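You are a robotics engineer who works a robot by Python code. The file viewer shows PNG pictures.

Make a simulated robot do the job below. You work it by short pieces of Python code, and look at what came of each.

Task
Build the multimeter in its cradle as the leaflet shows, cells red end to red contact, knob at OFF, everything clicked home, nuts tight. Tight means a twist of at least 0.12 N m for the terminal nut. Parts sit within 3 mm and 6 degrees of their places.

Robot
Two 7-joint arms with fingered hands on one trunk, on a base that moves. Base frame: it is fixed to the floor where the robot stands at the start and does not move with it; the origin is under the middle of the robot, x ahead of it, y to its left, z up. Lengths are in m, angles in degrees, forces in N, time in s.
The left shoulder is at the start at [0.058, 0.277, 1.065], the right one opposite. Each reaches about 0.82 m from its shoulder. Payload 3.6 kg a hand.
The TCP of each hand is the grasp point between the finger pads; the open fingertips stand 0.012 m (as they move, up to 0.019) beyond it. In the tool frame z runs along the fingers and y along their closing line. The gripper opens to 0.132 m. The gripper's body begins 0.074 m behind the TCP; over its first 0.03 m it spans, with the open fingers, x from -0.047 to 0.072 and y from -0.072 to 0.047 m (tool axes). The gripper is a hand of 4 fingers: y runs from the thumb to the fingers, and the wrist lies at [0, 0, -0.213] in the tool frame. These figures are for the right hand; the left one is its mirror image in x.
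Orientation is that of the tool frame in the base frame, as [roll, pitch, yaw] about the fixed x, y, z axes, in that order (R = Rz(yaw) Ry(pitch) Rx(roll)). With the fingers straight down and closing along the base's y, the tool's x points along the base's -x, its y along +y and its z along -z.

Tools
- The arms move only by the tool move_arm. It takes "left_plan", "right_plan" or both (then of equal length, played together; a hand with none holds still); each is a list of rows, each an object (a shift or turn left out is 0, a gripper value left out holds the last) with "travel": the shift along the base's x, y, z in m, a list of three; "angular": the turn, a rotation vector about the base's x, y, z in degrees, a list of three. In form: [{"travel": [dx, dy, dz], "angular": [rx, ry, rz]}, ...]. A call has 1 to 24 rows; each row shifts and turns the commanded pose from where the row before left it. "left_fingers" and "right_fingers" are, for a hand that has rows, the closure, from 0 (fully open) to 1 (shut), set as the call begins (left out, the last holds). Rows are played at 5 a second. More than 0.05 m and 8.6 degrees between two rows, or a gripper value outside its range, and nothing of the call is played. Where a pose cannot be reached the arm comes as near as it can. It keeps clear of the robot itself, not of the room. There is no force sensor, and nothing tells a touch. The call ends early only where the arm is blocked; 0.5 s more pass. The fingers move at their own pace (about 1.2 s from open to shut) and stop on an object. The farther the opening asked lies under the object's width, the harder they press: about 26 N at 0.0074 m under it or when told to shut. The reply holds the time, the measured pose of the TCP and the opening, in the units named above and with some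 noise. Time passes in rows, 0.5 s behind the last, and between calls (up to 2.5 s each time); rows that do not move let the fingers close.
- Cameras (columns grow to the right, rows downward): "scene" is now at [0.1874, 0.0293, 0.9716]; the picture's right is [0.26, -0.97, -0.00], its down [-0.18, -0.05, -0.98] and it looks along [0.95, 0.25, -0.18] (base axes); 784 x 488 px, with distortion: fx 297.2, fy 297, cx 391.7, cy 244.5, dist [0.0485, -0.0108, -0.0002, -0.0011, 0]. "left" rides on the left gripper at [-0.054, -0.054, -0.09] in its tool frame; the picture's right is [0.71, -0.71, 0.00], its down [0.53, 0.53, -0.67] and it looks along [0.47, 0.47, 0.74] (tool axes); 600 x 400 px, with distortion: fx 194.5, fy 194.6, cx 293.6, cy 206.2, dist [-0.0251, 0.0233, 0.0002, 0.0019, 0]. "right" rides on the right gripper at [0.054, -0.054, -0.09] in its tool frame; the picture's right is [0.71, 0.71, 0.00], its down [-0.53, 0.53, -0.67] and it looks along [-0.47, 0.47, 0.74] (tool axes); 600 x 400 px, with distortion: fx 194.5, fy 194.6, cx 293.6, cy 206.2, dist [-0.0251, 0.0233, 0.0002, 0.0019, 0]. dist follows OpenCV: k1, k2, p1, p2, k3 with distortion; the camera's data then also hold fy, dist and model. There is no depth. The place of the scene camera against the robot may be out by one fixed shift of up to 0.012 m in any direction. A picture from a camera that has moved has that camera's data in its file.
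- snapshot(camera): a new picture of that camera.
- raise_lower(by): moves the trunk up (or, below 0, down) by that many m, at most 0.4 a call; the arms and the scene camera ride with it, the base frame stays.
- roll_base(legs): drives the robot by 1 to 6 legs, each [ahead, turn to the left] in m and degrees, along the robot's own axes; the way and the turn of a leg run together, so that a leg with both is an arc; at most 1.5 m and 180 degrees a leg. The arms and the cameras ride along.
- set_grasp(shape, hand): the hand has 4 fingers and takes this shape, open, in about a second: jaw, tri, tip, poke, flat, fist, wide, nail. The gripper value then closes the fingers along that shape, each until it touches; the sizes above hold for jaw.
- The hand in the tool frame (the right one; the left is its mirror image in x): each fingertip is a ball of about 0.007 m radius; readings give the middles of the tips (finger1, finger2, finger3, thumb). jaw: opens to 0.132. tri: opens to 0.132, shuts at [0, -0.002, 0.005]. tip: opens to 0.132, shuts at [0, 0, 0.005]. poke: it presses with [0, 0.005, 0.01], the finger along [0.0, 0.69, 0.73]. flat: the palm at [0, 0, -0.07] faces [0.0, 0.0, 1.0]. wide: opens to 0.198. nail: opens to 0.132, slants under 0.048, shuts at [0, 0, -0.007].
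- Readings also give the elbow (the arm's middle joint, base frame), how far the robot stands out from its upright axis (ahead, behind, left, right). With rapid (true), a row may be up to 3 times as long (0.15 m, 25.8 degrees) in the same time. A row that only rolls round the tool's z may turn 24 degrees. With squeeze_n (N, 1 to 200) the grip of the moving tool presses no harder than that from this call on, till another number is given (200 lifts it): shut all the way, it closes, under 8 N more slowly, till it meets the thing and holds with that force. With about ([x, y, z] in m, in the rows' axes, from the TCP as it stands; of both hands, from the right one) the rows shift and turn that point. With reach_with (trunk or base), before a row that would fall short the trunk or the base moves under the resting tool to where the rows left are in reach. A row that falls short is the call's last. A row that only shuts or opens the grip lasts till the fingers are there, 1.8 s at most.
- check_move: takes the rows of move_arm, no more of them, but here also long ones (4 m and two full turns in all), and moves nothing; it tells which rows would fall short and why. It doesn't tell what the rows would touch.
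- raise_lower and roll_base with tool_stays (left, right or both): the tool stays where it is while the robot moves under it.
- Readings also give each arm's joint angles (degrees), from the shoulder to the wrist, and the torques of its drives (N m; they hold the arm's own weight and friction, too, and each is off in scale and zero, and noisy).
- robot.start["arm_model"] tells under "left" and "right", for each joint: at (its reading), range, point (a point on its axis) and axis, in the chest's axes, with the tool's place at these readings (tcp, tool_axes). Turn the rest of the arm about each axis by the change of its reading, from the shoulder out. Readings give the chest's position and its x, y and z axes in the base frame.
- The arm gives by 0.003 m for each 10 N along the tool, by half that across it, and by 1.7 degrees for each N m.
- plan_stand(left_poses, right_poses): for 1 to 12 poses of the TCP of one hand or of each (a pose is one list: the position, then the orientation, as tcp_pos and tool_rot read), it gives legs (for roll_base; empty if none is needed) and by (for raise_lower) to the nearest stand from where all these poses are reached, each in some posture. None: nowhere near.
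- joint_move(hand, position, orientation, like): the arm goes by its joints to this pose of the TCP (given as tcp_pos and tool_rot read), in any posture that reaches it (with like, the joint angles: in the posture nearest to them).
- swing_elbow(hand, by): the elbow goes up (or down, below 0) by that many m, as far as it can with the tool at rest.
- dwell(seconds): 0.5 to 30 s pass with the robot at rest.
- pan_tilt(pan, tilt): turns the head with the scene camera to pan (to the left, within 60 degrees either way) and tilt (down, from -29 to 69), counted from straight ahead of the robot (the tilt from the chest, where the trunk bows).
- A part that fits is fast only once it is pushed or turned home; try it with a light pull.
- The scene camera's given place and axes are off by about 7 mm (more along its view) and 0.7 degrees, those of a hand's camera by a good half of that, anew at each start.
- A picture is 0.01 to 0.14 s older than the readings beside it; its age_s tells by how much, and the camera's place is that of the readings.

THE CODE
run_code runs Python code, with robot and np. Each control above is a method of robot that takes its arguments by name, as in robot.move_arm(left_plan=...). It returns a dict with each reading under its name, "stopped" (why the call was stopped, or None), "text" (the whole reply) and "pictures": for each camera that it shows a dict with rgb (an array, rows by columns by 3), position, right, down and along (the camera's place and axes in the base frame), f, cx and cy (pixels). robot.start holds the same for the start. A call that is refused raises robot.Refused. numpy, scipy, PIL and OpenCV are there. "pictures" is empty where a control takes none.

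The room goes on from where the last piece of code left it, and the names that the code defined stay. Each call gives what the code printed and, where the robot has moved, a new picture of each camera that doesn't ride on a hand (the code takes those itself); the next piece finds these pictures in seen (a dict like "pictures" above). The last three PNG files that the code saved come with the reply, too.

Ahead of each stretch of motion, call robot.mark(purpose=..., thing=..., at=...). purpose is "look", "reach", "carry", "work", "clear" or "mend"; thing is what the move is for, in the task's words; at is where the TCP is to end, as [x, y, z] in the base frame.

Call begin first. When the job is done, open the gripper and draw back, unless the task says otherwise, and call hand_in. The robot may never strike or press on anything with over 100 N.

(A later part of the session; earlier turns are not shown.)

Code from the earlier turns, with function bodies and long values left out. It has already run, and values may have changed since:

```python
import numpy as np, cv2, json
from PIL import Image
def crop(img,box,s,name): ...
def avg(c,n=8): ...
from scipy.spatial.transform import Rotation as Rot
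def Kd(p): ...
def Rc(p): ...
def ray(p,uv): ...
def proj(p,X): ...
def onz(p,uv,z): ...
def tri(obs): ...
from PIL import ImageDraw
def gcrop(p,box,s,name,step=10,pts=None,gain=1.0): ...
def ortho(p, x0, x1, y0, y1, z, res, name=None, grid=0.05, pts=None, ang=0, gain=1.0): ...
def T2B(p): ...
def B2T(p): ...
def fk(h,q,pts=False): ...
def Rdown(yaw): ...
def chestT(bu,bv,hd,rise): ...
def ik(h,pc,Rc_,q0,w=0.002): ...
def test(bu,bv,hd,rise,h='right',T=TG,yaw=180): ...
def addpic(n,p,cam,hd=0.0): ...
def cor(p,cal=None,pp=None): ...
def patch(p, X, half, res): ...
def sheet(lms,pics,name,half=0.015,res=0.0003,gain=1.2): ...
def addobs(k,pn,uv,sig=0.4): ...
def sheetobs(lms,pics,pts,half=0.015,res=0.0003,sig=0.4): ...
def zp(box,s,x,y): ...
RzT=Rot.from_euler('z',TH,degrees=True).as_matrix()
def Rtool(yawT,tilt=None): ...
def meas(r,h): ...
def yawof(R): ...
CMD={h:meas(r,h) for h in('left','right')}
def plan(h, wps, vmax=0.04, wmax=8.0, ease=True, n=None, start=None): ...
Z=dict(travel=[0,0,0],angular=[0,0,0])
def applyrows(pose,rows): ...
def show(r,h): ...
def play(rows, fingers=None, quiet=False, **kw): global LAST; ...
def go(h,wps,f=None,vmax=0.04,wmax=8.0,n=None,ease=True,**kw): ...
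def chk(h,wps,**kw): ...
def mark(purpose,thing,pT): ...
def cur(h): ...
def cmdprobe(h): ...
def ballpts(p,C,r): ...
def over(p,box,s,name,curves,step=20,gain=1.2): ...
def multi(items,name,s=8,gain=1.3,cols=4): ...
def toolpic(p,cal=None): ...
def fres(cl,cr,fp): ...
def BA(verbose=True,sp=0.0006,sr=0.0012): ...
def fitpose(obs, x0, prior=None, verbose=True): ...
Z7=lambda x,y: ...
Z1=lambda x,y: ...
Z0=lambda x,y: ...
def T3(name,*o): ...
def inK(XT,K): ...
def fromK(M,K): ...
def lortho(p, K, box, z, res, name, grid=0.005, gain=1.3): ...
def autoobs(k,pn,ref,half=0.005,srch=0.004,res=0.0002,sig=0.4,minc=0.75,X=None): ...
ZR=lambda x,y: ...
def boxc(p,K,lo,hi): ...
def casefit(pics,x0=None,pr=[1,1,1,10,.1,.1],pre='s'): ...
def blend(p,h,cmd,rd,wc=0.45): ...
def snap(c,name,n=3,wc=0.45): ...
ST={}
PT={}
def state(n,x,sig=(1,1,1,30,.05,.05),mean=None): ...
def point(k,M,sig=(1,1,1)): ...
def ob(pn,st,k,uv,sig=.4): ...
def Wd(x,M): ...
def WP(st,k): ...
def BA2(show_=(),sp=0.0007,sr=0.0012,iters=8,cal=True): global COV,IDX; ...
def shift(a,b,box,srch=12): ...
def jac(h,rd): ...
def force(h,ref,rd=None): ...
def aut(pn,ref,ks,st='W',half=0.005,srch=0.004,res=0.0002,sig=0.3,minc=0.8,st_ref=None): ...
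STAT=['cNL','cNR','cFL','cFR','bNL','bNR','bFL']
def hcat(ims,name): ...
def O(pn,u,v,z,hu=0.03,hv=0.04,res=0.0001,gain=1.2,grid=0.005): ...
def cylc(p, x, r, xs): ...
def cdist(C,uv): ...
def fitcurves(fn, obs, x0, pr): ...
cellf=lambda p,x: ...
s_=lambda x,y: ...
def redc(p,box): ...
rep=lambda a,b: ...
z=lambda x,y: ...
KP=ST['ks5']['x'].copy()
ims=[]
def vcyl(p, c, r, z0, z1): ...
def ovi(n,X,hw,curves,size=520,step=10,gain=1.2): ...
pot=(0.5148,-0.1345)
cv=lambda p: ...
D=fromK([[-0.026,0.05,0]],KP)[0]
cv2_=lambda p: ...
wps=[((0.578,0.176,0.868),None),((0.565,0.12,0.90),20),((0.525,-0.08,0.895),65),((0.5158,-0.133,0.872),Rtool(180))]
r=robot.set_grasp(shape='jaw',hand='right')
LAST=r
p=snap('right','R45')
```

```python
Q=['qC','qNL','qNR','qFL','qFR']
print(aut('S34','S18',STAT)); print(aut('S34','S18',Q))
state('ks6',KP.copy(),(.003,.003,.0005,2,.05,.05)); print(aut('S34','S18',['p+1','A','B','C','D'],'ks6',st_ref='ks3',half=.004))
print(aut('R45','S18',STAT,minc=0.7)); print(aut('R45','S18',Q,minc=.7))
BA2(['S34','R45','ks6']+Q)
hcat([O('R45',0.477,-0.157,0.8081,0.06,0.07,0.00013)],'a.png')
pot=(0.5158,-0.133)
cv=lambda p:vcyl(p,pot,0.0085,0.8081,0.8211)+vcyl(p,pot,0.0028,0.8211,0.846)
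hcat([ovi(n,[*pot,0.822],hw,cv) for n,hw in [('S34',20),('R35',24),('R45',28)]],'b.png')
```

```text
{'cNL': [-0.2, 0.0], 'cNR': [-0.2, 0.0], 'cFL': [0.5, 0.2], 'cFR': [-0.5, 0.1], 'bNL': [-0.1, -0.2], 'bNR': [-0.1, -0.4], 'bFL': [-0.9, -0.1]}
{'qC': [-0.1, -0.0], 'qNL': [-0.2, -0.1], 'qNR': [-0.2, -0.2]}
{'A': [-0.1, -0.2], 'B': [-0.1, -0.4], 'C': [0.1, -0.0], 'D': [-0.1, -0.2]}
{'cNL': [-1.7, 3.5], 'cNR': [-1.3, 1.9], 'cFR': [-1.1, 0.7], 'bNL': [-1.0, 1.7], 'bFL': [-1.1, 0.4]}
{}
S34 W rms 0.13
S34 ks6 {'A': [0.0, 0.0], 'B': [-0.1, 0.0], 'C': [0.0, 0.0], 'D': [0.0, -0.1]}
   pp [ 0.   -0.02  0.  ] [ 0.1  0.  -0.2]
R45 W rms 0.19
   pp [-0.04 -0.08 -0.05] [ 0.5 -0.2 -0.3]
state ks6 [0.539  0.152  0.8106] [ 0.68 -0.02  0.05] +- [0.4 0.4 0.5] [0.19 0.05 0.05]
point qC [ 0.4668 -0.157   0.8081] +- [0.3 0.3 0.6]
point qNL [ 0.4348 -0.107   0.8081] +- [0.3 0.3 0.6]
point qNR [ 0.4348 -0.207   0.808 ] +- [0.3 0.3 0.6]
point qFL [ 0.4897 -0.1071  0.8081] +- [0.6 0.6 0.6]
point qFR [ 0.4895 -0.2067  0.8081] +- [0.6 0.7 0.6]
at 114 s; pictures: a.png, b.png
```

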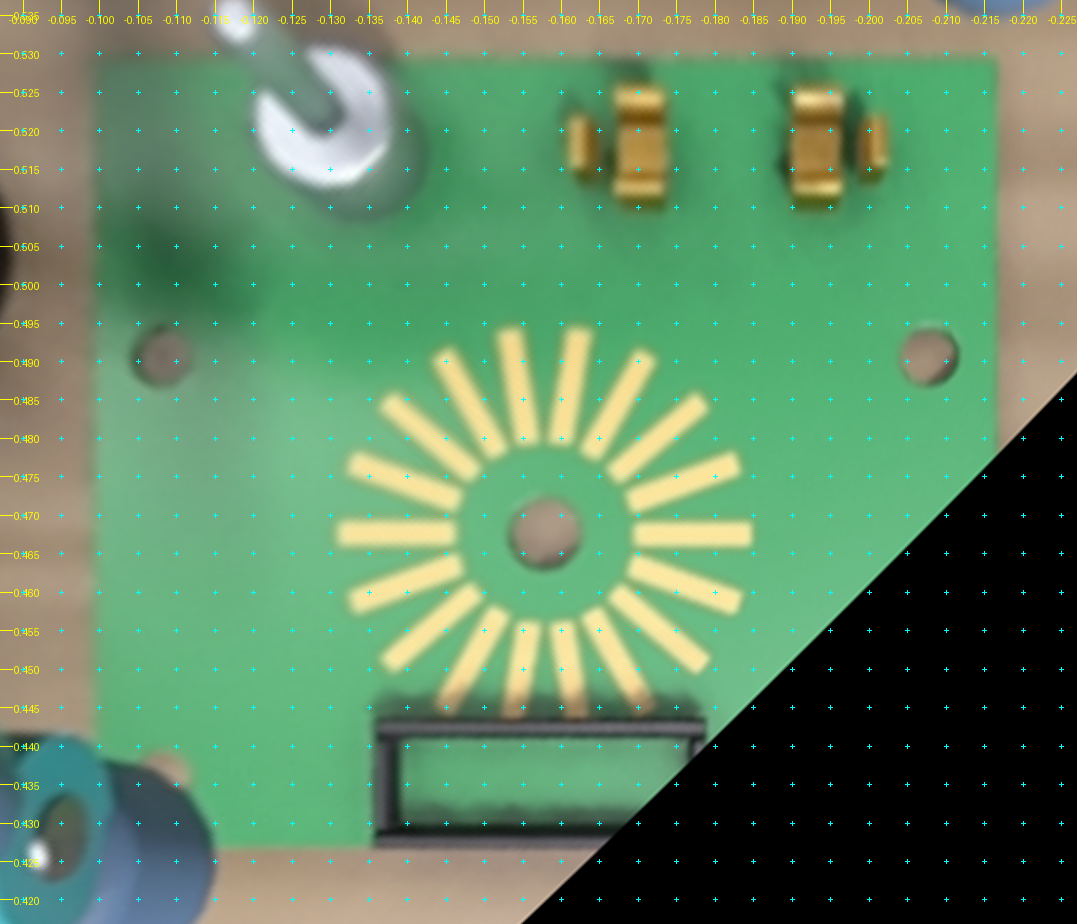

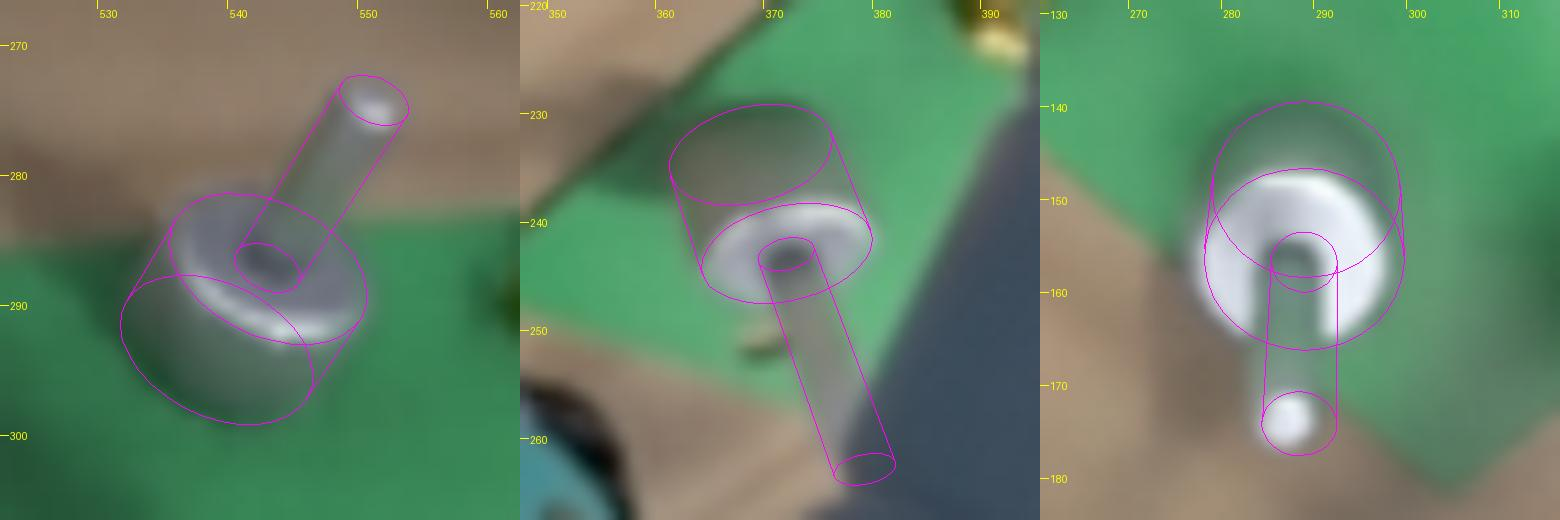

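```python
from scipy import ndimage as ndi
def pview(pn,x,box,res=0.0002,z=0.0):
    # image of the plane z of pose x ; rows = -u, cols = -v ; returns img, grid
    us=np.arange(box[1],box[0],-res); vs=np.arange(box[3],box[2],-res)
    M=np.stack(np.meshgrid(us,vs,indexing='ij'),-1); M=np.concatenate([M,np.full(M.shape[:2]+(1,),z)],-1)
    p=cor(pn); uv=proj(p,Wd(x,M.reshape(-1,3))).reshape(M.shape[:2]+(2,)).astype(np.float32)
    return cv2.remap(p['rgb'],uv[...,0],uv[...,1],cv2.INTER_CUBIC),M
def pshow(pn,x,box,res=0.0002,z=0.0,marks=(),circ=(),gain=1.2,grid=0.01):
    img,M=pview(pn,x,box,res,z); im=Image.fromarray(np.clip(255*(img/255.)**(1/gain),0,255).astype(np.uint8)); d=ImageDraw.Draw(im)
    f=lambda u,v:((box[3]-v)/res,(box[1]-u)/res)
    for u in np.arange(np.ceil(box[0]/grid)*grid,box[1],grid):
        d.text((0,f(u,0)[1]-5),'%.0f'%(u*1000),fill=(255,255,0))
        for v in np.arange(np.ceil(box[2]/grid)*grid,box[3],grid):
            a,b=f(u,v); d.line([a-2,b,a+2,b],fill=(0,255,255)); d.line([a,b-2,a,b+2],fill=(0,255,255))
    for v in np.arange(np.ceil(box[2]/grid)*grid,box[3],grid): d.text((f(0,v)[0]-6,0),'%.0f'%(v*1000),fill=(255,255,0))
    for m in marks: a,b=f(*m[:2]); d.line([a-5,b,a+5,b],fill=(255,0,255)); d.line([a,b-5,a,b+5],fill=(255,0,255))
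    for u,v,r_ in circ: a,b=f(u,v); d.ellipse([a-r_/res,b-r_/res,a+r_/res,b+r_/res],outline=(255,0,255))
    return im
PH={'hA':(-.032,-.05),'hB':(.023,-.05),'hC':(-.032,.05),'hD':(.023,.05),'h0':(0,0)}
for k,m in PH.items(): point(k,[*m,0],(.0001,.0001,.00001))
for i in range(18):
    a=np.radians(90+20*i); point('sp%d'%i,[.0192*np.cos(a),.0192*np.sin(a),0],(.0002,.0002,.00001))
def pcbobs(pn,st,tol=0.003,skip=(),sig=0.3):
    x=ST[st]['x']; img,M=pview(pn,x,(-.042,.062,-.06,.06)); f=cv2.GaussianBlur(img.astype(np.float32),(0,0),1.5)+3
    rg=f[...,0]/f[...,1]; g0=np.median(rg[(rg<0.75)&(f[...,1]>30)]); th=(g0+1.08)/2
    lab,n=ndi.label(rg>th); out={}
    for j in range(1,n+1):
        m=lab==j; A=m.sum()*0.04
        if not 25<A<110: continue
        P=M[m]; c=P.mean(0); ev=np.sqrt(np.linalg.eigvalsh(np.cov(P[:,:2].T)))*1000
        for k in list(PH)+['sp%d'%i for i in range(18)]:
            if k in skip or np.linalg.norm(c-PT[k]['x'])>tol: continue
            if (k[0]=='h' and ev[1]/ev[0]<1.25) or (k[0]=='s' and 4.0<ev[1]<4.9 and ev[0]<1.5):
                ob(pn,st,k,proj(cor(pn),Wd(x,c)),sig*(1.5 if k[0]=='h' else 1)); out[k]=((c-PT[k]['x'])[:2]*1000).round(1).tolist()
    return out
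state('pt',[0.4668,-0.157,0.8081,0,0,0],(.003,.003,.001,2,.05,.05))
for n in ['R45','S34','R4']: print(n,pcbobs(n,'pt'))
BA2(['pt','R45','S34','R4'])
pshow('R45',ST['pt']['x'],(-.045,.07,-.065,.065),0.00013,circ=[(*m,.004) for m in PH.values()]).save('a.png')
```

```text
R45 {'hD': [0.8, -1.4], 'hB': [0.9, -0.6], 'sp12': [0.9, -0.6], 'sp11': [0.9, -0.7], 'sp10': [0.9, -0.6], 'h0': [1.0, -1.0], 'sp2': [1.1, -0.8], 'sp7': [0.9, -0.8]}
S34 {'hD': [0.1, 0.2], 'h0': [0.1, 0.6], 'hC': [0.1, 0.4], 'hA': [-0.1, 0.7]}
R4 {'hB': [0.2, -0.6], 'h0': [0.6, -0.4]}
state pt [ 0.4675 -0.1573  0.8075] [-0.07 -0.01 -0.  ] +- [0.3 0.3 0.5] [0.16 0.05 0.05]
R45 W rms 0.22
R45 pt {'hD': [0.2, 0.4], 'hB': [0.1, -0.1], 'sp12': [-0.1, -0.1], 'sp11': [-0.0, -0.0], 'sp10': [-0.0, -0.0], 'h0': [0.3, 0.1], 'sp2': [0.1, -0.0], 'sp7': [0.0, 0.1]}
   pp [-0.03 -0.08 -0.08] [ 0.2  0.1 -0.4]
S34 W rms 0.14
S34 ks6 {'A': [0.0, 0.0], 'B': [-0.1, 0.0], 'C': [0.1, 0.0], 'D': [0.0, -0.1]}
S34 pt {'hD': [-0.0, -0.1], 'h0': [0.2, -0.1], 'hC': [0.1, -0.2], 'hA': [-0.0, -0.2]}
   pp [-0.   -0.02  0.01] [ 0.1  0.  -0.2]
R4 W rms 0.27
R4 pt {'hB': [-0.2, -0.3], 'h0': [0.2, -0.3]}
   pp [-0.01 -0.02  0.01] [ 0.4  0.3 -0.1]
at 114 s; pictures: a.png
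```

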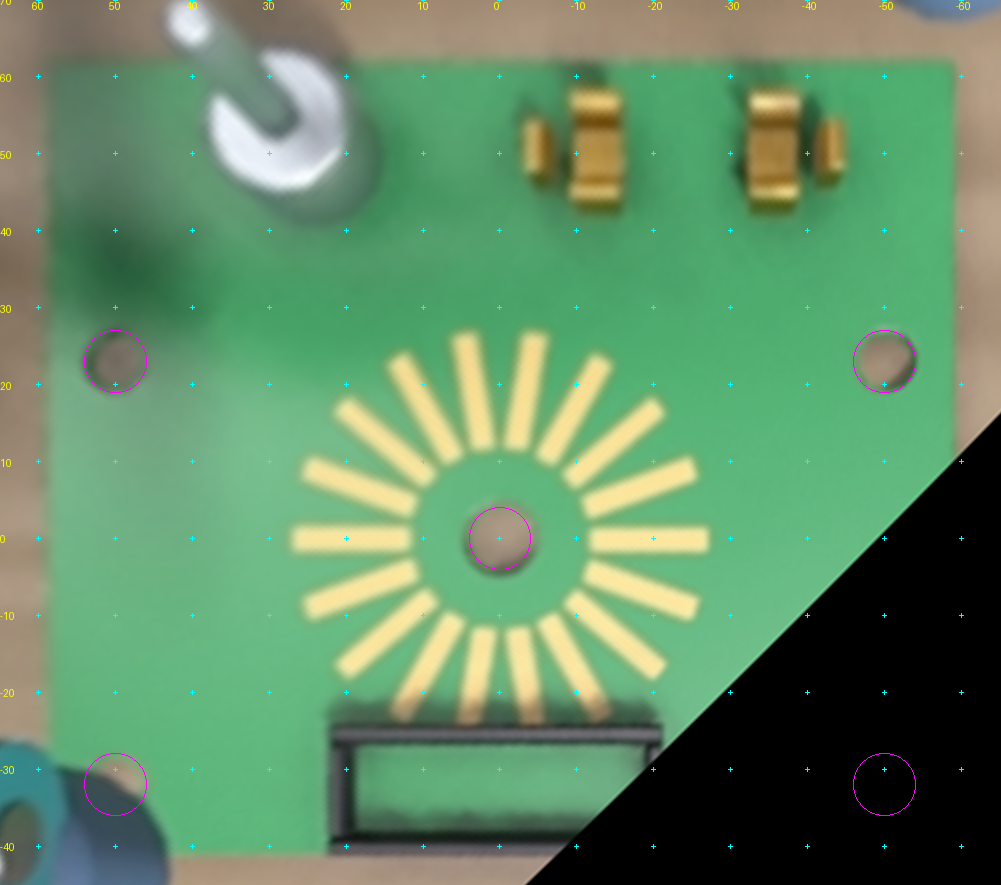

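```python
ref=LAST
r=go('right',[((0.5165,-0.1335,0.858),None),((0.5165,-0.1335,0.8212),None)],f=0.80,vmax=0.008)
force('right',ref); print(r['right_fingertips'])
p=snap('right','R46'); s=snap('scene','S35')
gcrop(p,(120,0,480,300),3,'a.png',20); gcrop(s,(480,200,680,380),4.5,'b.png',20)
```

```text
t115.9 right T[ 0.5168 -0.1327  0.8257] yaw -180.0 err mm [0.3 0.8 4.5] deg [-0.5 -0.1 -0. ] open 0.0339 stop None
   q [32.9, 70.8, -75.7, 132.1, 48.0, -70.8, 10.2] tq [3.87, 5.9, 3.04, 1.95, -0.21, 1.04, 0.21]
   force by hand N [ -0.    3.3 -12.2] Nm [ 0.09 -0.02  0.05]
[[0.0121, 0.0, 0.001], [0.0005, 0.0169, 0.0048], [-0.0101, -0.0005, 0.0013], [-0.0007, -0.0251, 0.0044]]
at 116 s; pictures: scene, a.png, b.png
```

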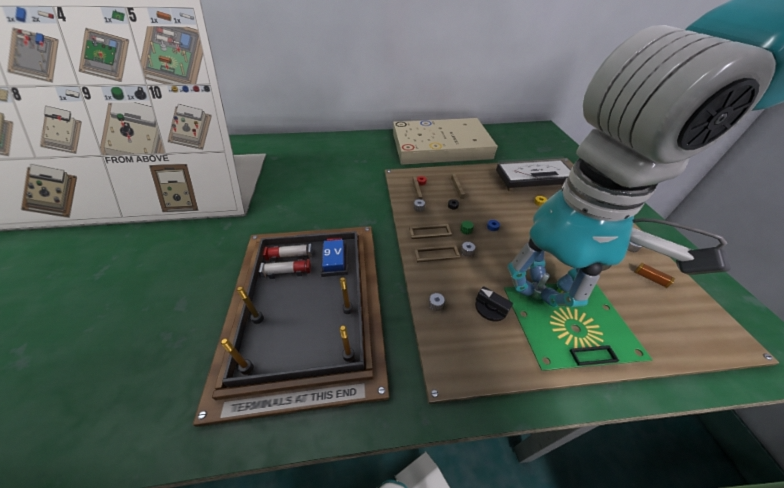

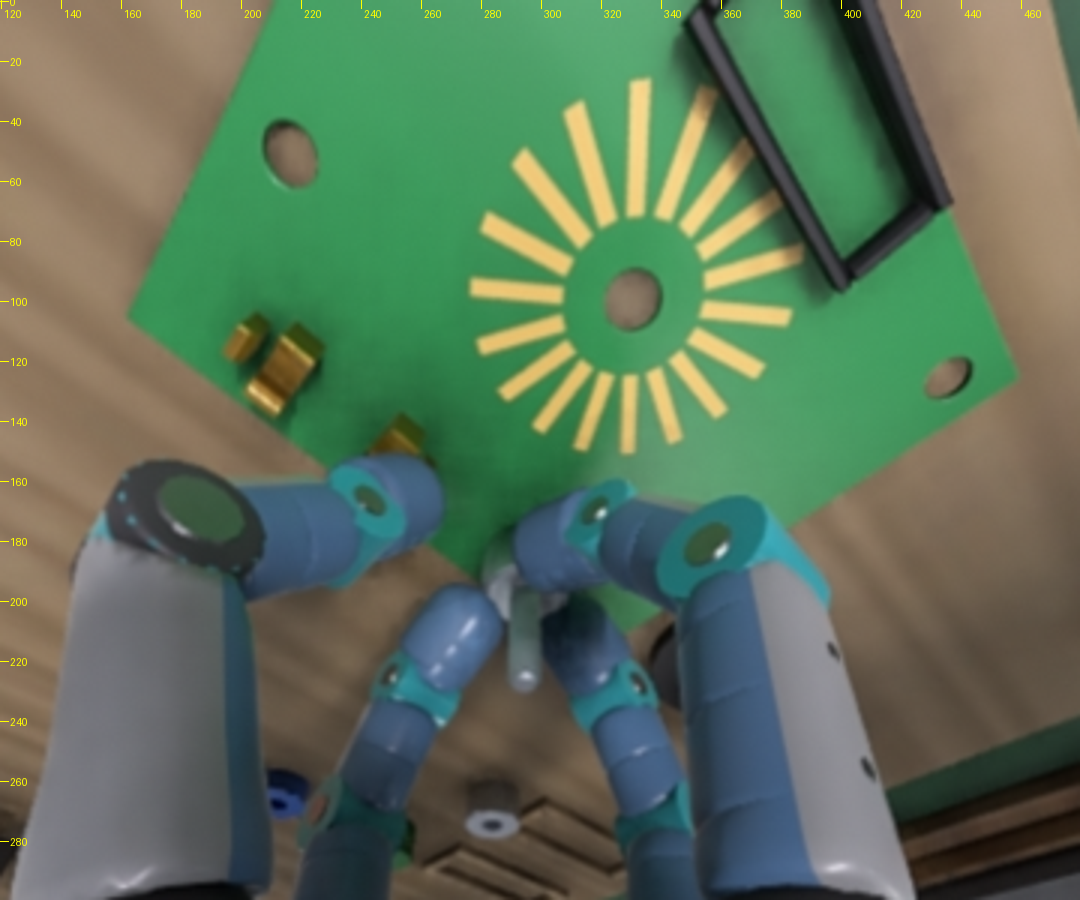

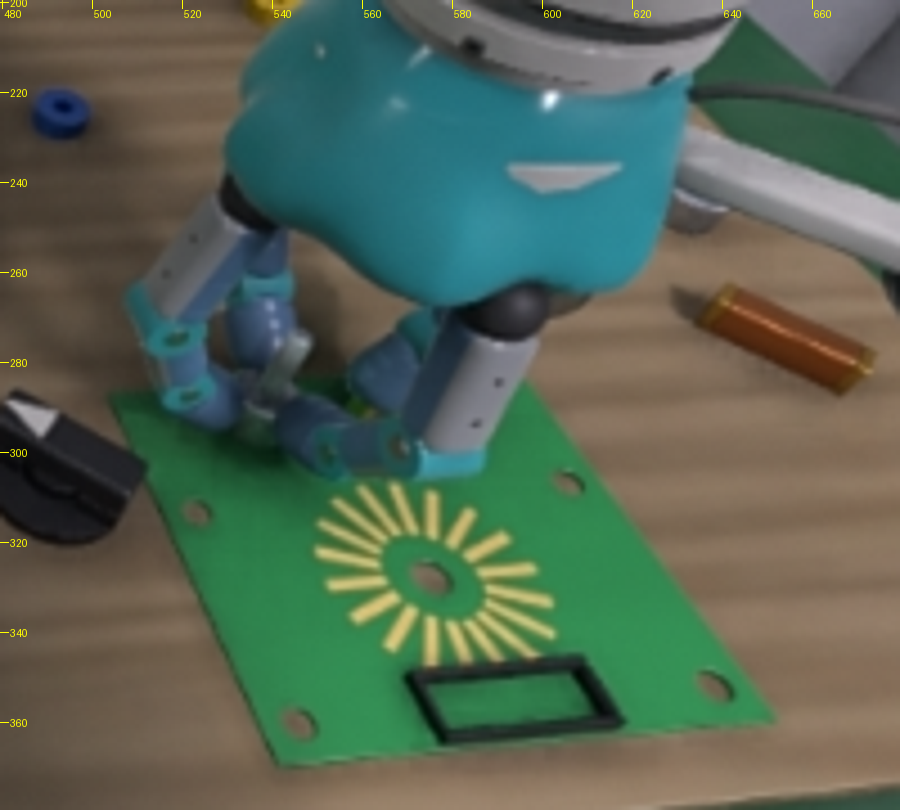

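```python
mark('mend','circuit board',(0.5165,-0.1325,0.836))
rows=plan('right',[((0.5165,-0.1335,0.8275),None)],n=2,ease=False); st=applyrows(CMD['right'],rows)
rows+=plan('right',[((0.5165,-0.1325,0.836),None)],n=2,ease=False,start=st)
r=play({'right':rows},{'right':0.69})
print(r['right_fingertips'])
p=snap('right','R47'); s=snap('scene','S36')
print(aut('S36','S18',STAT))
state('pt2',ST['pt']['x']+[0,.003,0,0,0,0],(.005,.005,.001,4,.05,.05),mean=ST['pt']['x'])
hcat([pshow(n,ST['pt2']['x'],(-.045,.07,-.065,.065),0.0002,circ=[(*m,.004) for m in PH.values()]) for n in ['R47','S36']],'a.png')
gcrop(p,(120,0,480,300),3,'b.png',20)
```

```text
t117.2 right T[ 0.5171 -0.1315  0.8345] yaw 179.8 err mm [ 0.6  1.  -1.5] deg [-0.  -0.1 -0.2] open 0.0415 stop None
   q [33.3, 72.0, -75.0, 133.6, 49.2, -70.8, 10.2] tq [5.9, 8.15, 4.7, 3.15, -0.01, 0.25, 0.25]
[[0.0277, -0.0001, 0.0048], [-0.0002, 0.0278, 0.0045], [-0.0267, -0.0004, 0.0056], [-0.0001, -0.0265, 0.0054]]
{'cNL': [-0.1, 0.0], 'cNR': [-0.1, 0.0], 'cFL': [0.5, 0.1], 'cFR': [-0.4, 0.1], 'bNL': [0.0, -0.1], 'bNR': [-0.0, -0.3], 'bFL': [-0.8, -0.0]}
at 117 s; pictures: scene, a.png, b.png
```

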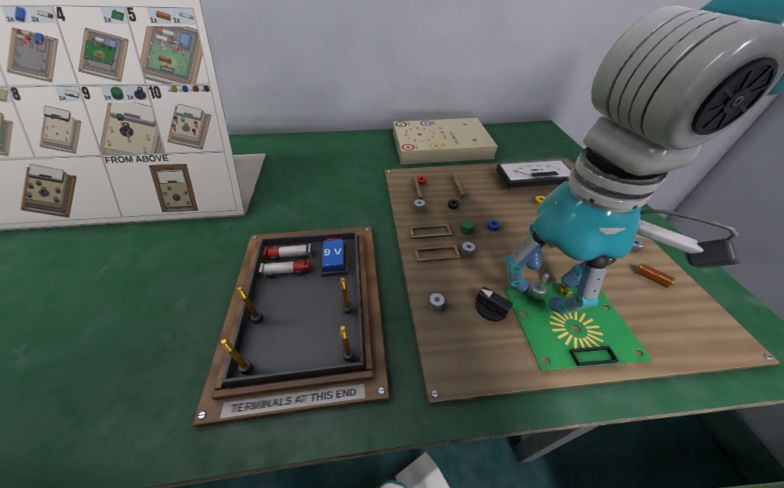

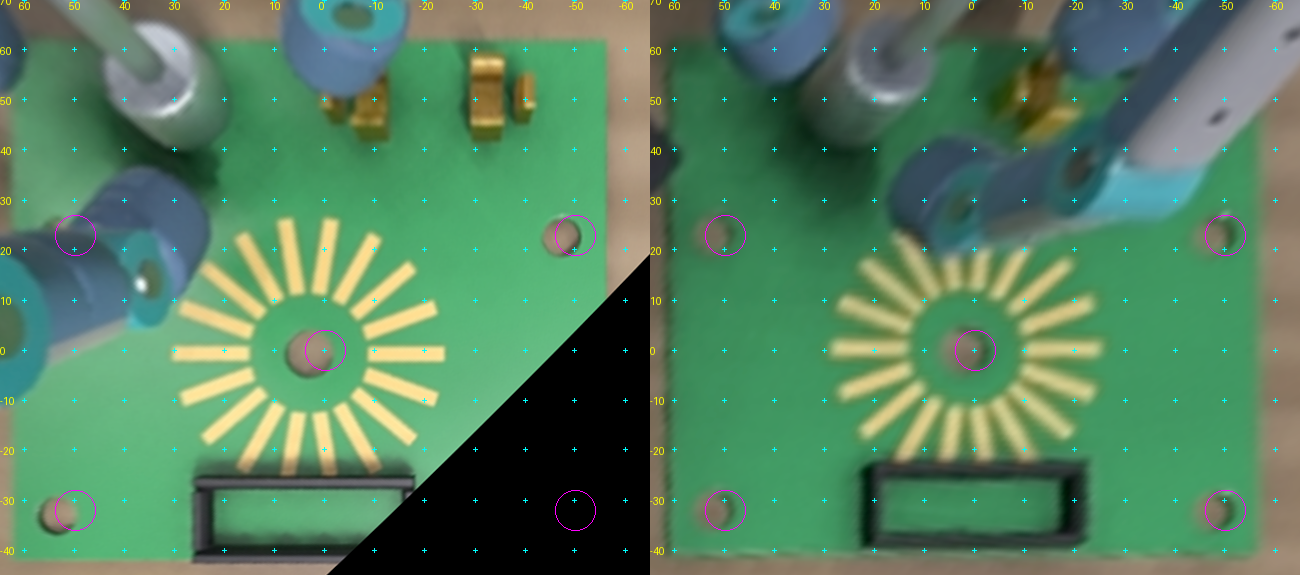

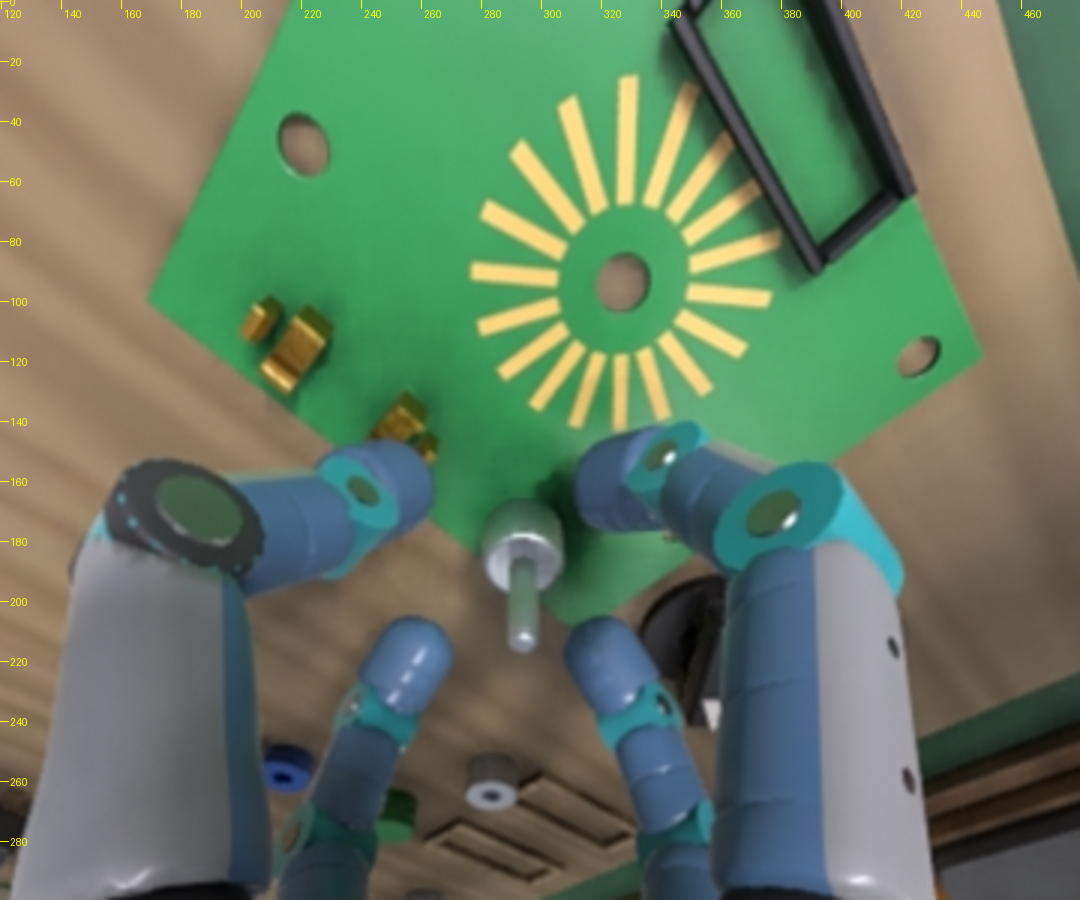

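```python
print(ST['pt2']['x'])
ST['pt2']['x'][1]+=0.0028
for n in ['R47','S36']: print(n,pcbobs(n,'pt2'))
print(aut('R47','R45',STAT,minc=0.7))
BA2(['pt2','R47','S36'])
x=ST['pt2']['x']; pot=B2T(Wd(x,[0.049,0.024,0]))[:2]; print(pot)
cv=lambda p:vcyl(p,pot,0.0085,x[2],x[2]+.013)+vcyl(p,pot,0.0028,x[2]+.013,x[2]+.038)
hcat([ovi(n,[*pot,0.822],hw,cv) for n,hw in [('S36',20),('R47',34)]],'b.png')
```

```text
[ 0.4675 -0.1543  0.8075 -0.0698 -0.0054 -0.0013]
R47 {'sp14': [-0.2, 0.7], 'sp13': [-0.2, 0.6], 'hB': [-0.4, 0.1], 'sp15': [-0.1, 0.8], 'sp12': [-0.4, 0.5], 'sp16': [-0.1, 1.2], 'sp11': [-0.5, 0.4], 'sp17': [-0.3, 1.2], 'sp10': [-0.5, 0.3], 'h0': [-0.5, 0.3], 'sp0': [-0.6, 1.0], 'sp9': [-0.7, 0.2], 'sp1': [-0.6, 0.8], 'sp8': [-0.7, 0.2], 'sp2': [-0.7, 0.7], 'sp7': [-0.8, 0.2], 'hC': [-0.8, 0.5]}
S36 {'hD': [0.1, -0.1], 'hB': [-0.1, -0.2], 'h0': [-0.0, -0.2], 'hC': [-0.0, -0.2], 'hA': [-0.1, -0.1]}
{'cNR': [-1.9, 3.4], 'cFR': [-0.4, 2.6], 'bNL': [-1.6, 2.4]}
state pt2 [ 0.4676 -0.1515  0.8078] [-0.17 -0.01 -0.01] +- [0.3 0.3 0.5] [0.12 0.05 0.05]
R47 pt2 {'sp14': [0.0, -0.1], 'sp13': [0.0, -0.1], 'hB': [-0.2, 0.1], 'sp15': [0.1, -0.2], 'sp12': [-0.0, -0.0], 'sp16': [-0.1, -0.4], 'sp11': [-0.0, 0.0], 'sp17': [-0.1, -0.3], 'sp10': [-0.0, 0.0], 'h0': [0.3, 0.3], 'sp0': [-0.1, -0.1], 'sp9': [-0.0, 0.1], 'sp1': [0.0, 0.0], 'sp8': [0.0, 0.1], 'sp2': [0.1, 0.0], 'sp7': [-0.0, 0.2], 'hC': [0.6, 0.6]}
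R47 W {'cNR': [-0.3, -0.0], 'cFR': [-0.2, 0.2], 'bNL': [0.1, -0.1]}
   pp [-0.03 -0.04 -0.1 ] [ 0.6 -0.2 -0.9]
S36 W rms 0.15
S36 pt2 {'hD': [0.1, -0.1], 'hB': [0.0, -0.1], 'h0': [0.1, -0.1], 'hC': [-0.0, -0.2], 'hA': [0.1, -0.1]}
   pp [-0.   -0.02  0.01] [ 0.   0.  -0.1]
[ 0.5167 -0.1277]
at 117 s; pictures: b.png
```

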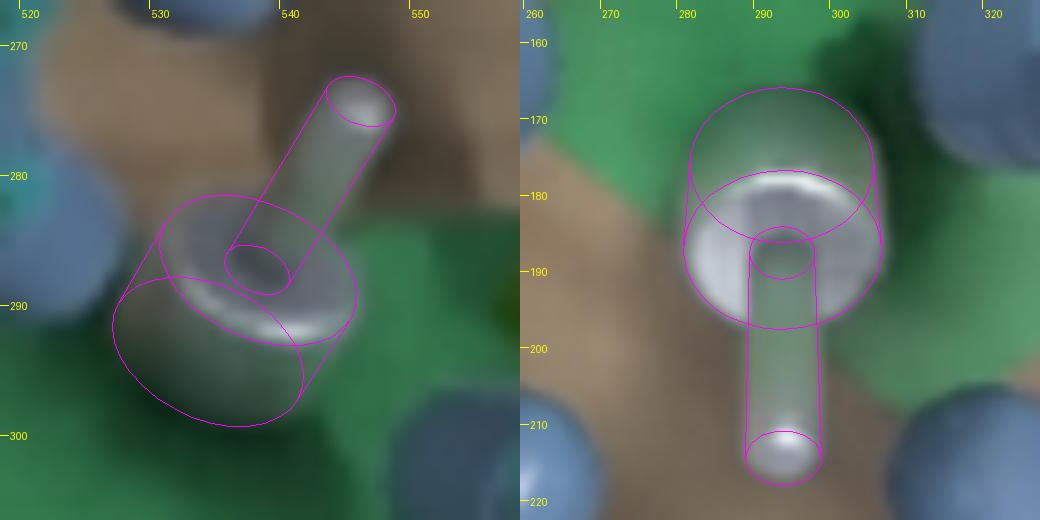

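```python
mark('reach','circuit board',(0.5162,-0.1282,0.8217))
ref=LAST
rows=plan('right',[((0.5162,-0.1282,0.834),None)],n=2,ease=False); st=applyrows(CMD['right'],rows)
rows+=plan('right',[((0.5162,-0.1282,0.8217),None)],n=3,ease=False,start=st)
r=play({'right':rows},{'right':0.84}); force('right',ref); print(r['right_fingertips'])
ft=np.array(r['right_fingertips'])
if np.abs(np.hypot(ft[:,0],ft[:,1])-0.0175).max()<0.0025 and B2T(r['right_tcp_pos'])[2]<0.8235:
    r=play({'right':[Z]},{'right':1.0}); print(r['right_fingertips'])
p=snap('right','R48'); s=snap('scene','S37')
gcrop(p,(120,0,480,300),3,'a.png',20); gcrop(s,(480,200,680,380),4.5,'b.png',20)
```

```text
t118.7 right T[ 0.5168 -0.1294  0.8208] yaw 179.8 err mm [ 0.6 -1.2 -0.9] deg [ 0.  -0.  -0.2] open 0.0201 stop None
   q [32.6, 70.0, -75.7, 131.4, 47.6, -70.4, 10.2] tq [5.87, 7.98, 4.38, 3.68, 0.08, 0.24, 0.21]
   force by hand N [-0.9 -0.1  0.8] Nm [-0.   -0.06  0.05]
[[0.0182, 0.0005, 0.0063], [-0.0005, 0.018, 0.0055], [-0.0172, 0.0003, 0.006], [0.0002, -0.0178, 0.0061]]
t119.6 right T[ 0.5174 -0.1272  0.8214] yaw 179.8 err mm [ 1.2  1.  -0.3] deg [-0.  -0.1 -0.2] open 0.0144 stop None
   q [32.5, 69.9, -75.7, 131.5, 47.5, -70.4, 10.3] tq [5.31, 7.23, 4.56, 3.18, -0.05, 0.23, 0.23]
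[[0.013, 0.0, 0.0052], [-0.0001, 0.0127, 0.005], [-0.0121, -0.0001, 0.0041], [0.0, -0.0121, 0.0038]]
at 120 s; pictures: scene, a.png, b.png
```

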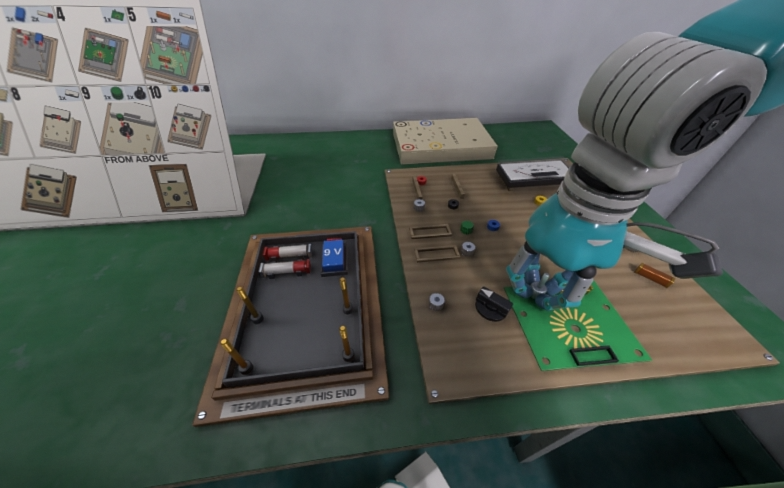

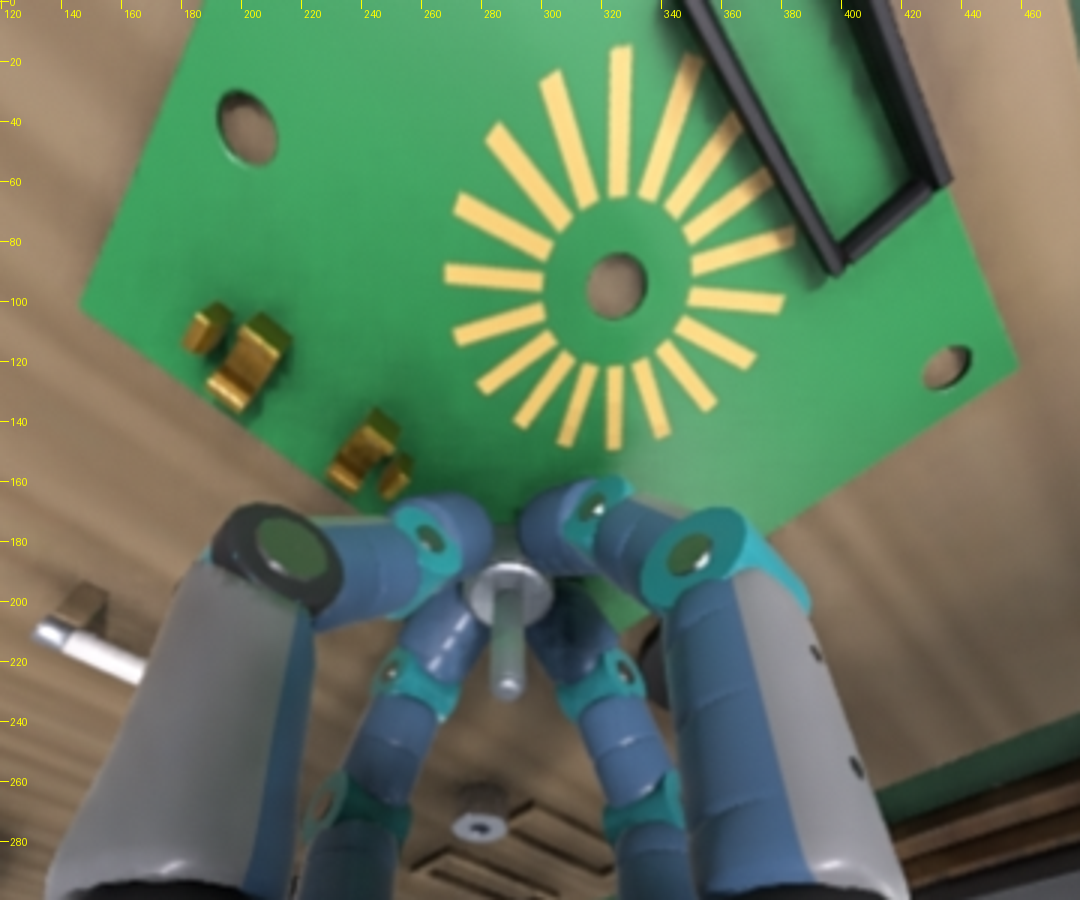

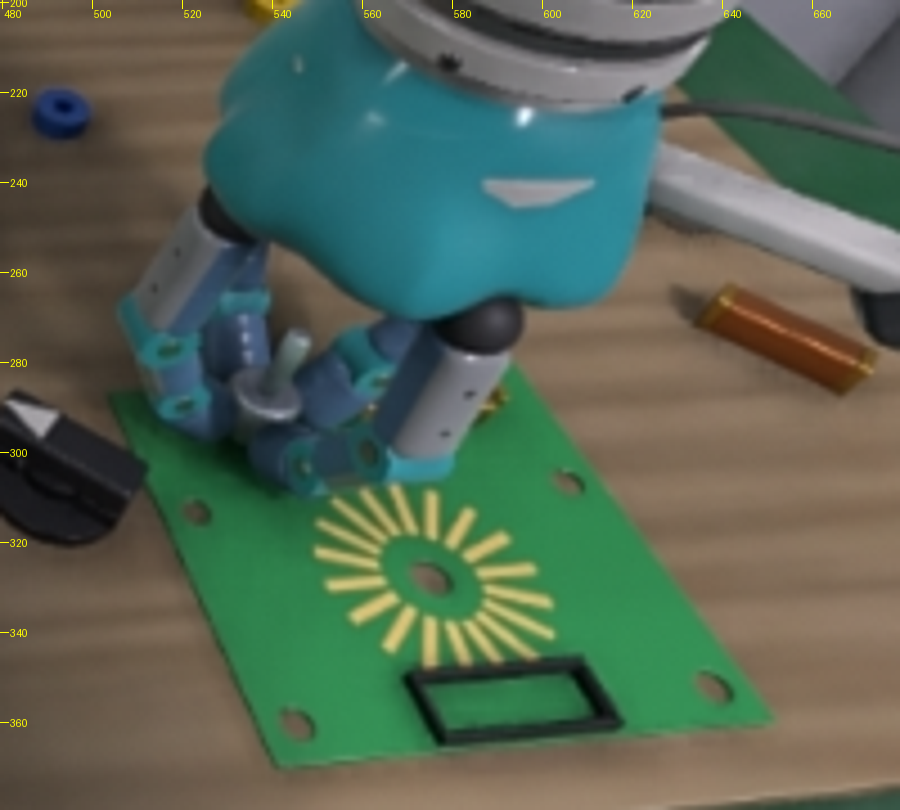

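```python
mark('carry','circuit board',(0.5382,0.1755,0.892))
r=go('right',[((0.5162,-0.1282,0.870),None)],vmax=0.012)
print(r['right_fingertips'])
p=snap('right','R49'); s=snap('scene','S38')
print(aut('S38','S18',STAT))
x0=ST['pt2']['x']+[0,0,0.0483,0,0,0]
state('ph',x0,(.005,.005,.005,4,4,4))
hcat([pshow(n,x0,(-.045,.07,-.065,.065),0.0002,circ=[(*m,.004) for m in PH.values()]) for n in ['R49','S38']],'a.png')
for n in ['R49','S38']: print(n,pcbobs(n,'ph'))
print(aut('R49','R45',STAT,minc=0.7))
BA2(['ph','R49','S38'])
```

```text
t121.5 right T[ 0.516  -0.1278  0.8696] yaw 179.8 err mm [-0.2  0.4 -0.4] deg [-0.  -0.2 -0.2] open 0.0156 stop None
   q [36.1, 74.5, -72.5, 138.6, 53.7, -74.0, 11.5] tq [5.79, 7.34, 4.81, 3.21, -0.05, 0.23, 0.28]
[[0.013, 0.0, 0.0052], [-0.0001, 0.0124, 0.0035], [-0.0109, 0.0, 0.0046], [0.0002, -0.0112, 0.0043]]
{'cNL': [-0.1, 0.0], 'cNR': [-0.1, 0.1], 'cFL': [0.3, 0.2], 'cFR': [-0.4, 0.1], 'bNL': [-0.1, -0.1], 'bNR': [-0.2, -0.2], 'bFL': [-0.8, 0.0]}
R49 {'sp14': [-0.6, 1.5], 'sp13': [-0.5, 1.4], 'hB': [-0.4, 0.6], 'sp15': [-0.7, 1.4], 'sp12': [-0.6, 1.2], 'sp16': [-0.9, 1.4], 'sp11': [-0.7, 1.1], 'sp17': [-0.9, 1.3], 'sp10': [-0.8, 1.1], 'h0': [-1.2, 0.9], 'sp0': [-1.1, 1.2], 'sp9': [-0.9, 1.0], 'sp1': [-1.0, 0.9], 'sp8': [-0.9, 0.9], 'sp2': [-1.0, 0.8], 'sp7': [-0.9, 0.9], 'sp3': [-1.2, 0.8], 'hC': [-0.7, -0.9]}
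S38 {'hB': [0.6, -0.5], 'hA': [-0.9, 1.8], 'hC': [-1.7, 2.2]}
{'cNL': [-1.9, 2.2], 'cNR': [-1.4, 1.2], 'cFR': [-1.8, 0.1], 'bNL': [-1.2, 1.0]}
state ph [ 0.4673 -0.1507  0.8561] [-0.01 -0.61 -3.15] +- [0.3 0.3 0.5] [0.11 0.32 0.49]
R49 ph {'sp14': [0.1, -0.1], 'sp13': [0.1, -0.1], 'hB': [-0.3, 0.1], 'sp15': [0.1, -0.0], 'sp12': [0.1, -0.0], 'sp16': [0.0, -0.0], 'sp11': [0.0, -0.0], 'sp17': [0.0, -0.1], 'sp10': [-0.0, -0.0], 'h0': [-0.1, 0.6], 'sp0': [-0.1, -0.1], 'sp9': [0.0, 0.0], 'sp1': [0.0, -0.1], 'sp8': [-0.0, 0.0], 'sp2': [-0.0, -0.1], 'sp7': [-0.0, -0.0], 'sp3': [-0.2, 0.0], 'hC': [0.3, 0.4]}
R49 W {'cNL': [-0.2, 0.0], 'cNR': [-0.1, -0.0], 'cFR': [-0.1, 0.4], 'bNL': [0.0, -0.1]}
   pp [-0.02 -0.07 -0.08] [ 0.5 -0.1 -0.3]
S38 W rms 0.12
S38 ph {'hB': [0.4, -0.2], 'hA': [-0.2, 0.0], 'hC': [-0.1, -0.2]}
   pp [-0.   -0.02  0.01] [ 0.1  0.  -0.1]
at 122 s; pictures: scene, a.png
```

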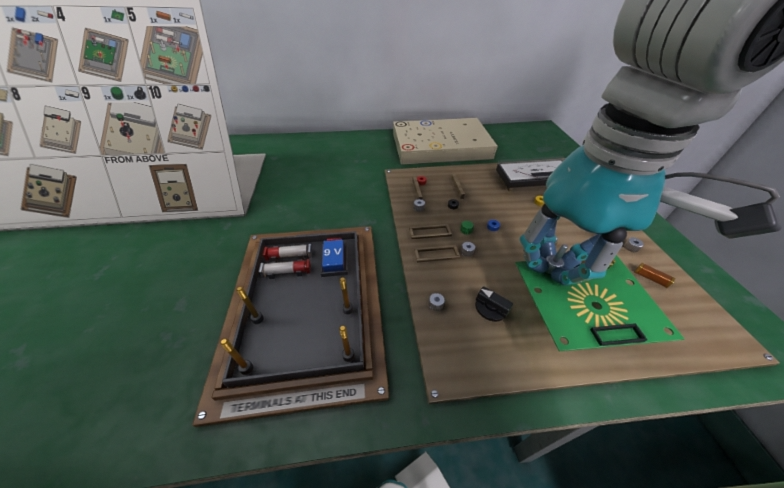

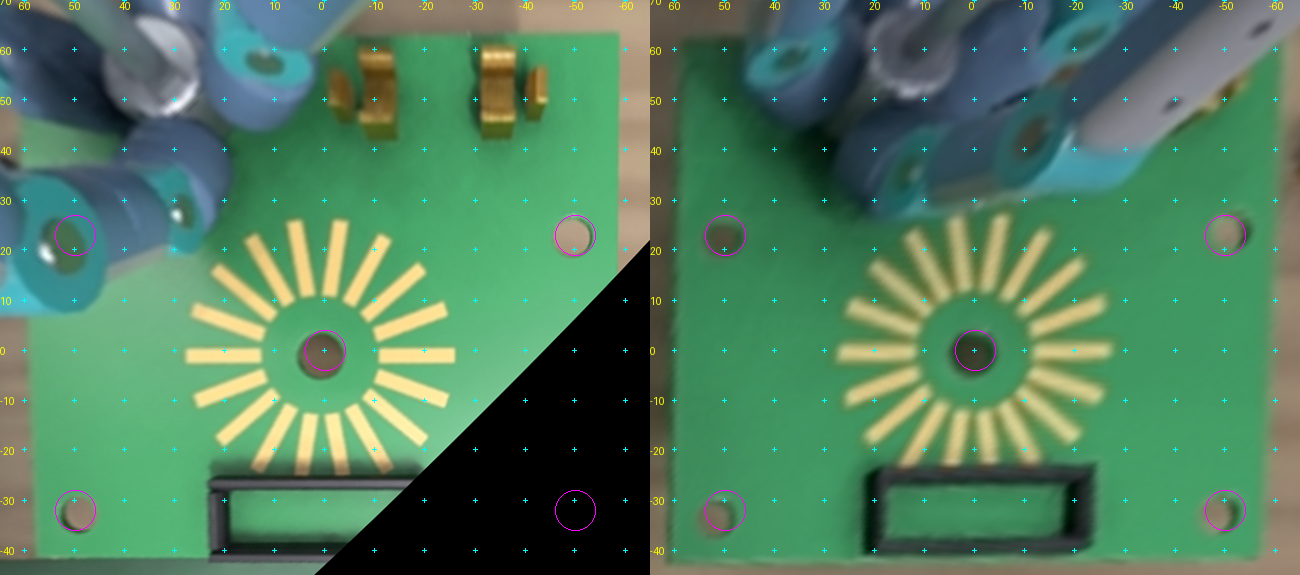

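```python
def M4(x):
    M=np.eye(4); M[:3,:3]=RzT@Rot.from_euler('xyz',[x[4],x[5],x[3]],degrees=True).as_matrix(); M[:3,3]=T2B(np.array(x[:3])); return M
def X6(M):
    e=Rot.from_matrix(RzT.T@M[:3,:3]).as_euler('xyz',degrees=True); return np.r_[B2T(M[:3,3]),e[2],e[0],e[1]]
def C4(h):
    M=np.eye(4); M[:3,:3]=CMD[h][1]; M[:3,3]=CMD[h][0]; return M
def aim(h,xnow,xgoal):
    M=M4(xgoal)@np.linalg.inv(M4(xnow))@C4(h); return B2T(M[:3,3]),M[:3,:3]
def inC(x,K): return X6rel(np.linalg.inv(M4(K))@M4(x))
def X6rel(M):
    e=Rot.from_matrix(M[:3,:3]).as_euler('xyz',degrees=True); return np.r_[M[:3,3],e[2],e[0],e[1]]
def onC(y,K):
    M=np.eye(4); M[:3,:3]=Rot.from_euler('xyz',[y[4],y[5],y[3]],degrees=True).as_matrix(); M[:3,3]=y[:3]; return X6(M4(K)@M)
KP=ST['ks6']['x'].copy(); print(KP,{k:PT[k]['x'] for k in 'ABCD'})
g=onC([-0.049,0,0.0604+0.010,0,0,0],KP); pT,R=aim('right',ST['ph']['x'],g); print(g,pT)
rel=np.linalg.inv(C4('right'))@M4(ST['ph']['x'])
r=go('right',[((0.518,-0.10,0.896),None),((0.535,0.14,0.902),R),(pT,None)],vmax=0.028)
print(r['right_fingertips'])
p=snap('right','R50'); s=snap('scene','S39')
x0=X6(C4('right')@rel); state('ph2',x0,(.005,.005,.005,4,4,4))
hcat([pshow(n,x0,(-.045,.07,-.065,.065),0.0002,circ=[(*m,.004) for m in PH.values()]) for n in ['R50','S39']],'a.png')
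gcrop(p,(120,0,480,300),3,'b.png',20)
```

```text
[ 0.5391  0.1521  0.8106  0.6961 -0.0206  0.051 ] {'A': array([-0.081 , -0.05  ,  0.0604]), 'B': array([-0.026 , -0.05  ,  0.0607]), 'C': array([-0.0809,  0.05  ,  0.0605]), 'D': array([-0.0258,  0.0501,  0.0604])}
[ 0.4901  0.1516  0.8811  0.6961 -0.0206  0.051 ] [0.5394 0.1745 0.8925]
t124.8 right T[0.5401 0.1738 0.8915] yaw -179.0 err mm [ 0.7 -0.7 -1. ] deg [-0.09 -0.1   0.27] open 0.0154 stop None
   q [62.1, 22.8, -70.6, 92.5, 67.9, -87.5, 12.9] tq [12.09, 3.36, 6.47, 2.76, -0.08, 0.24, 0.32]
[[0.013, 0.0, 0.0052], [-0.0001, 0.0124, 0.0035], [-0.0109, 0.0, 0.0046], [0.0002, -0.0112, 0.0043]]
at 125 s; pictures: scene, a.png, b.png
```

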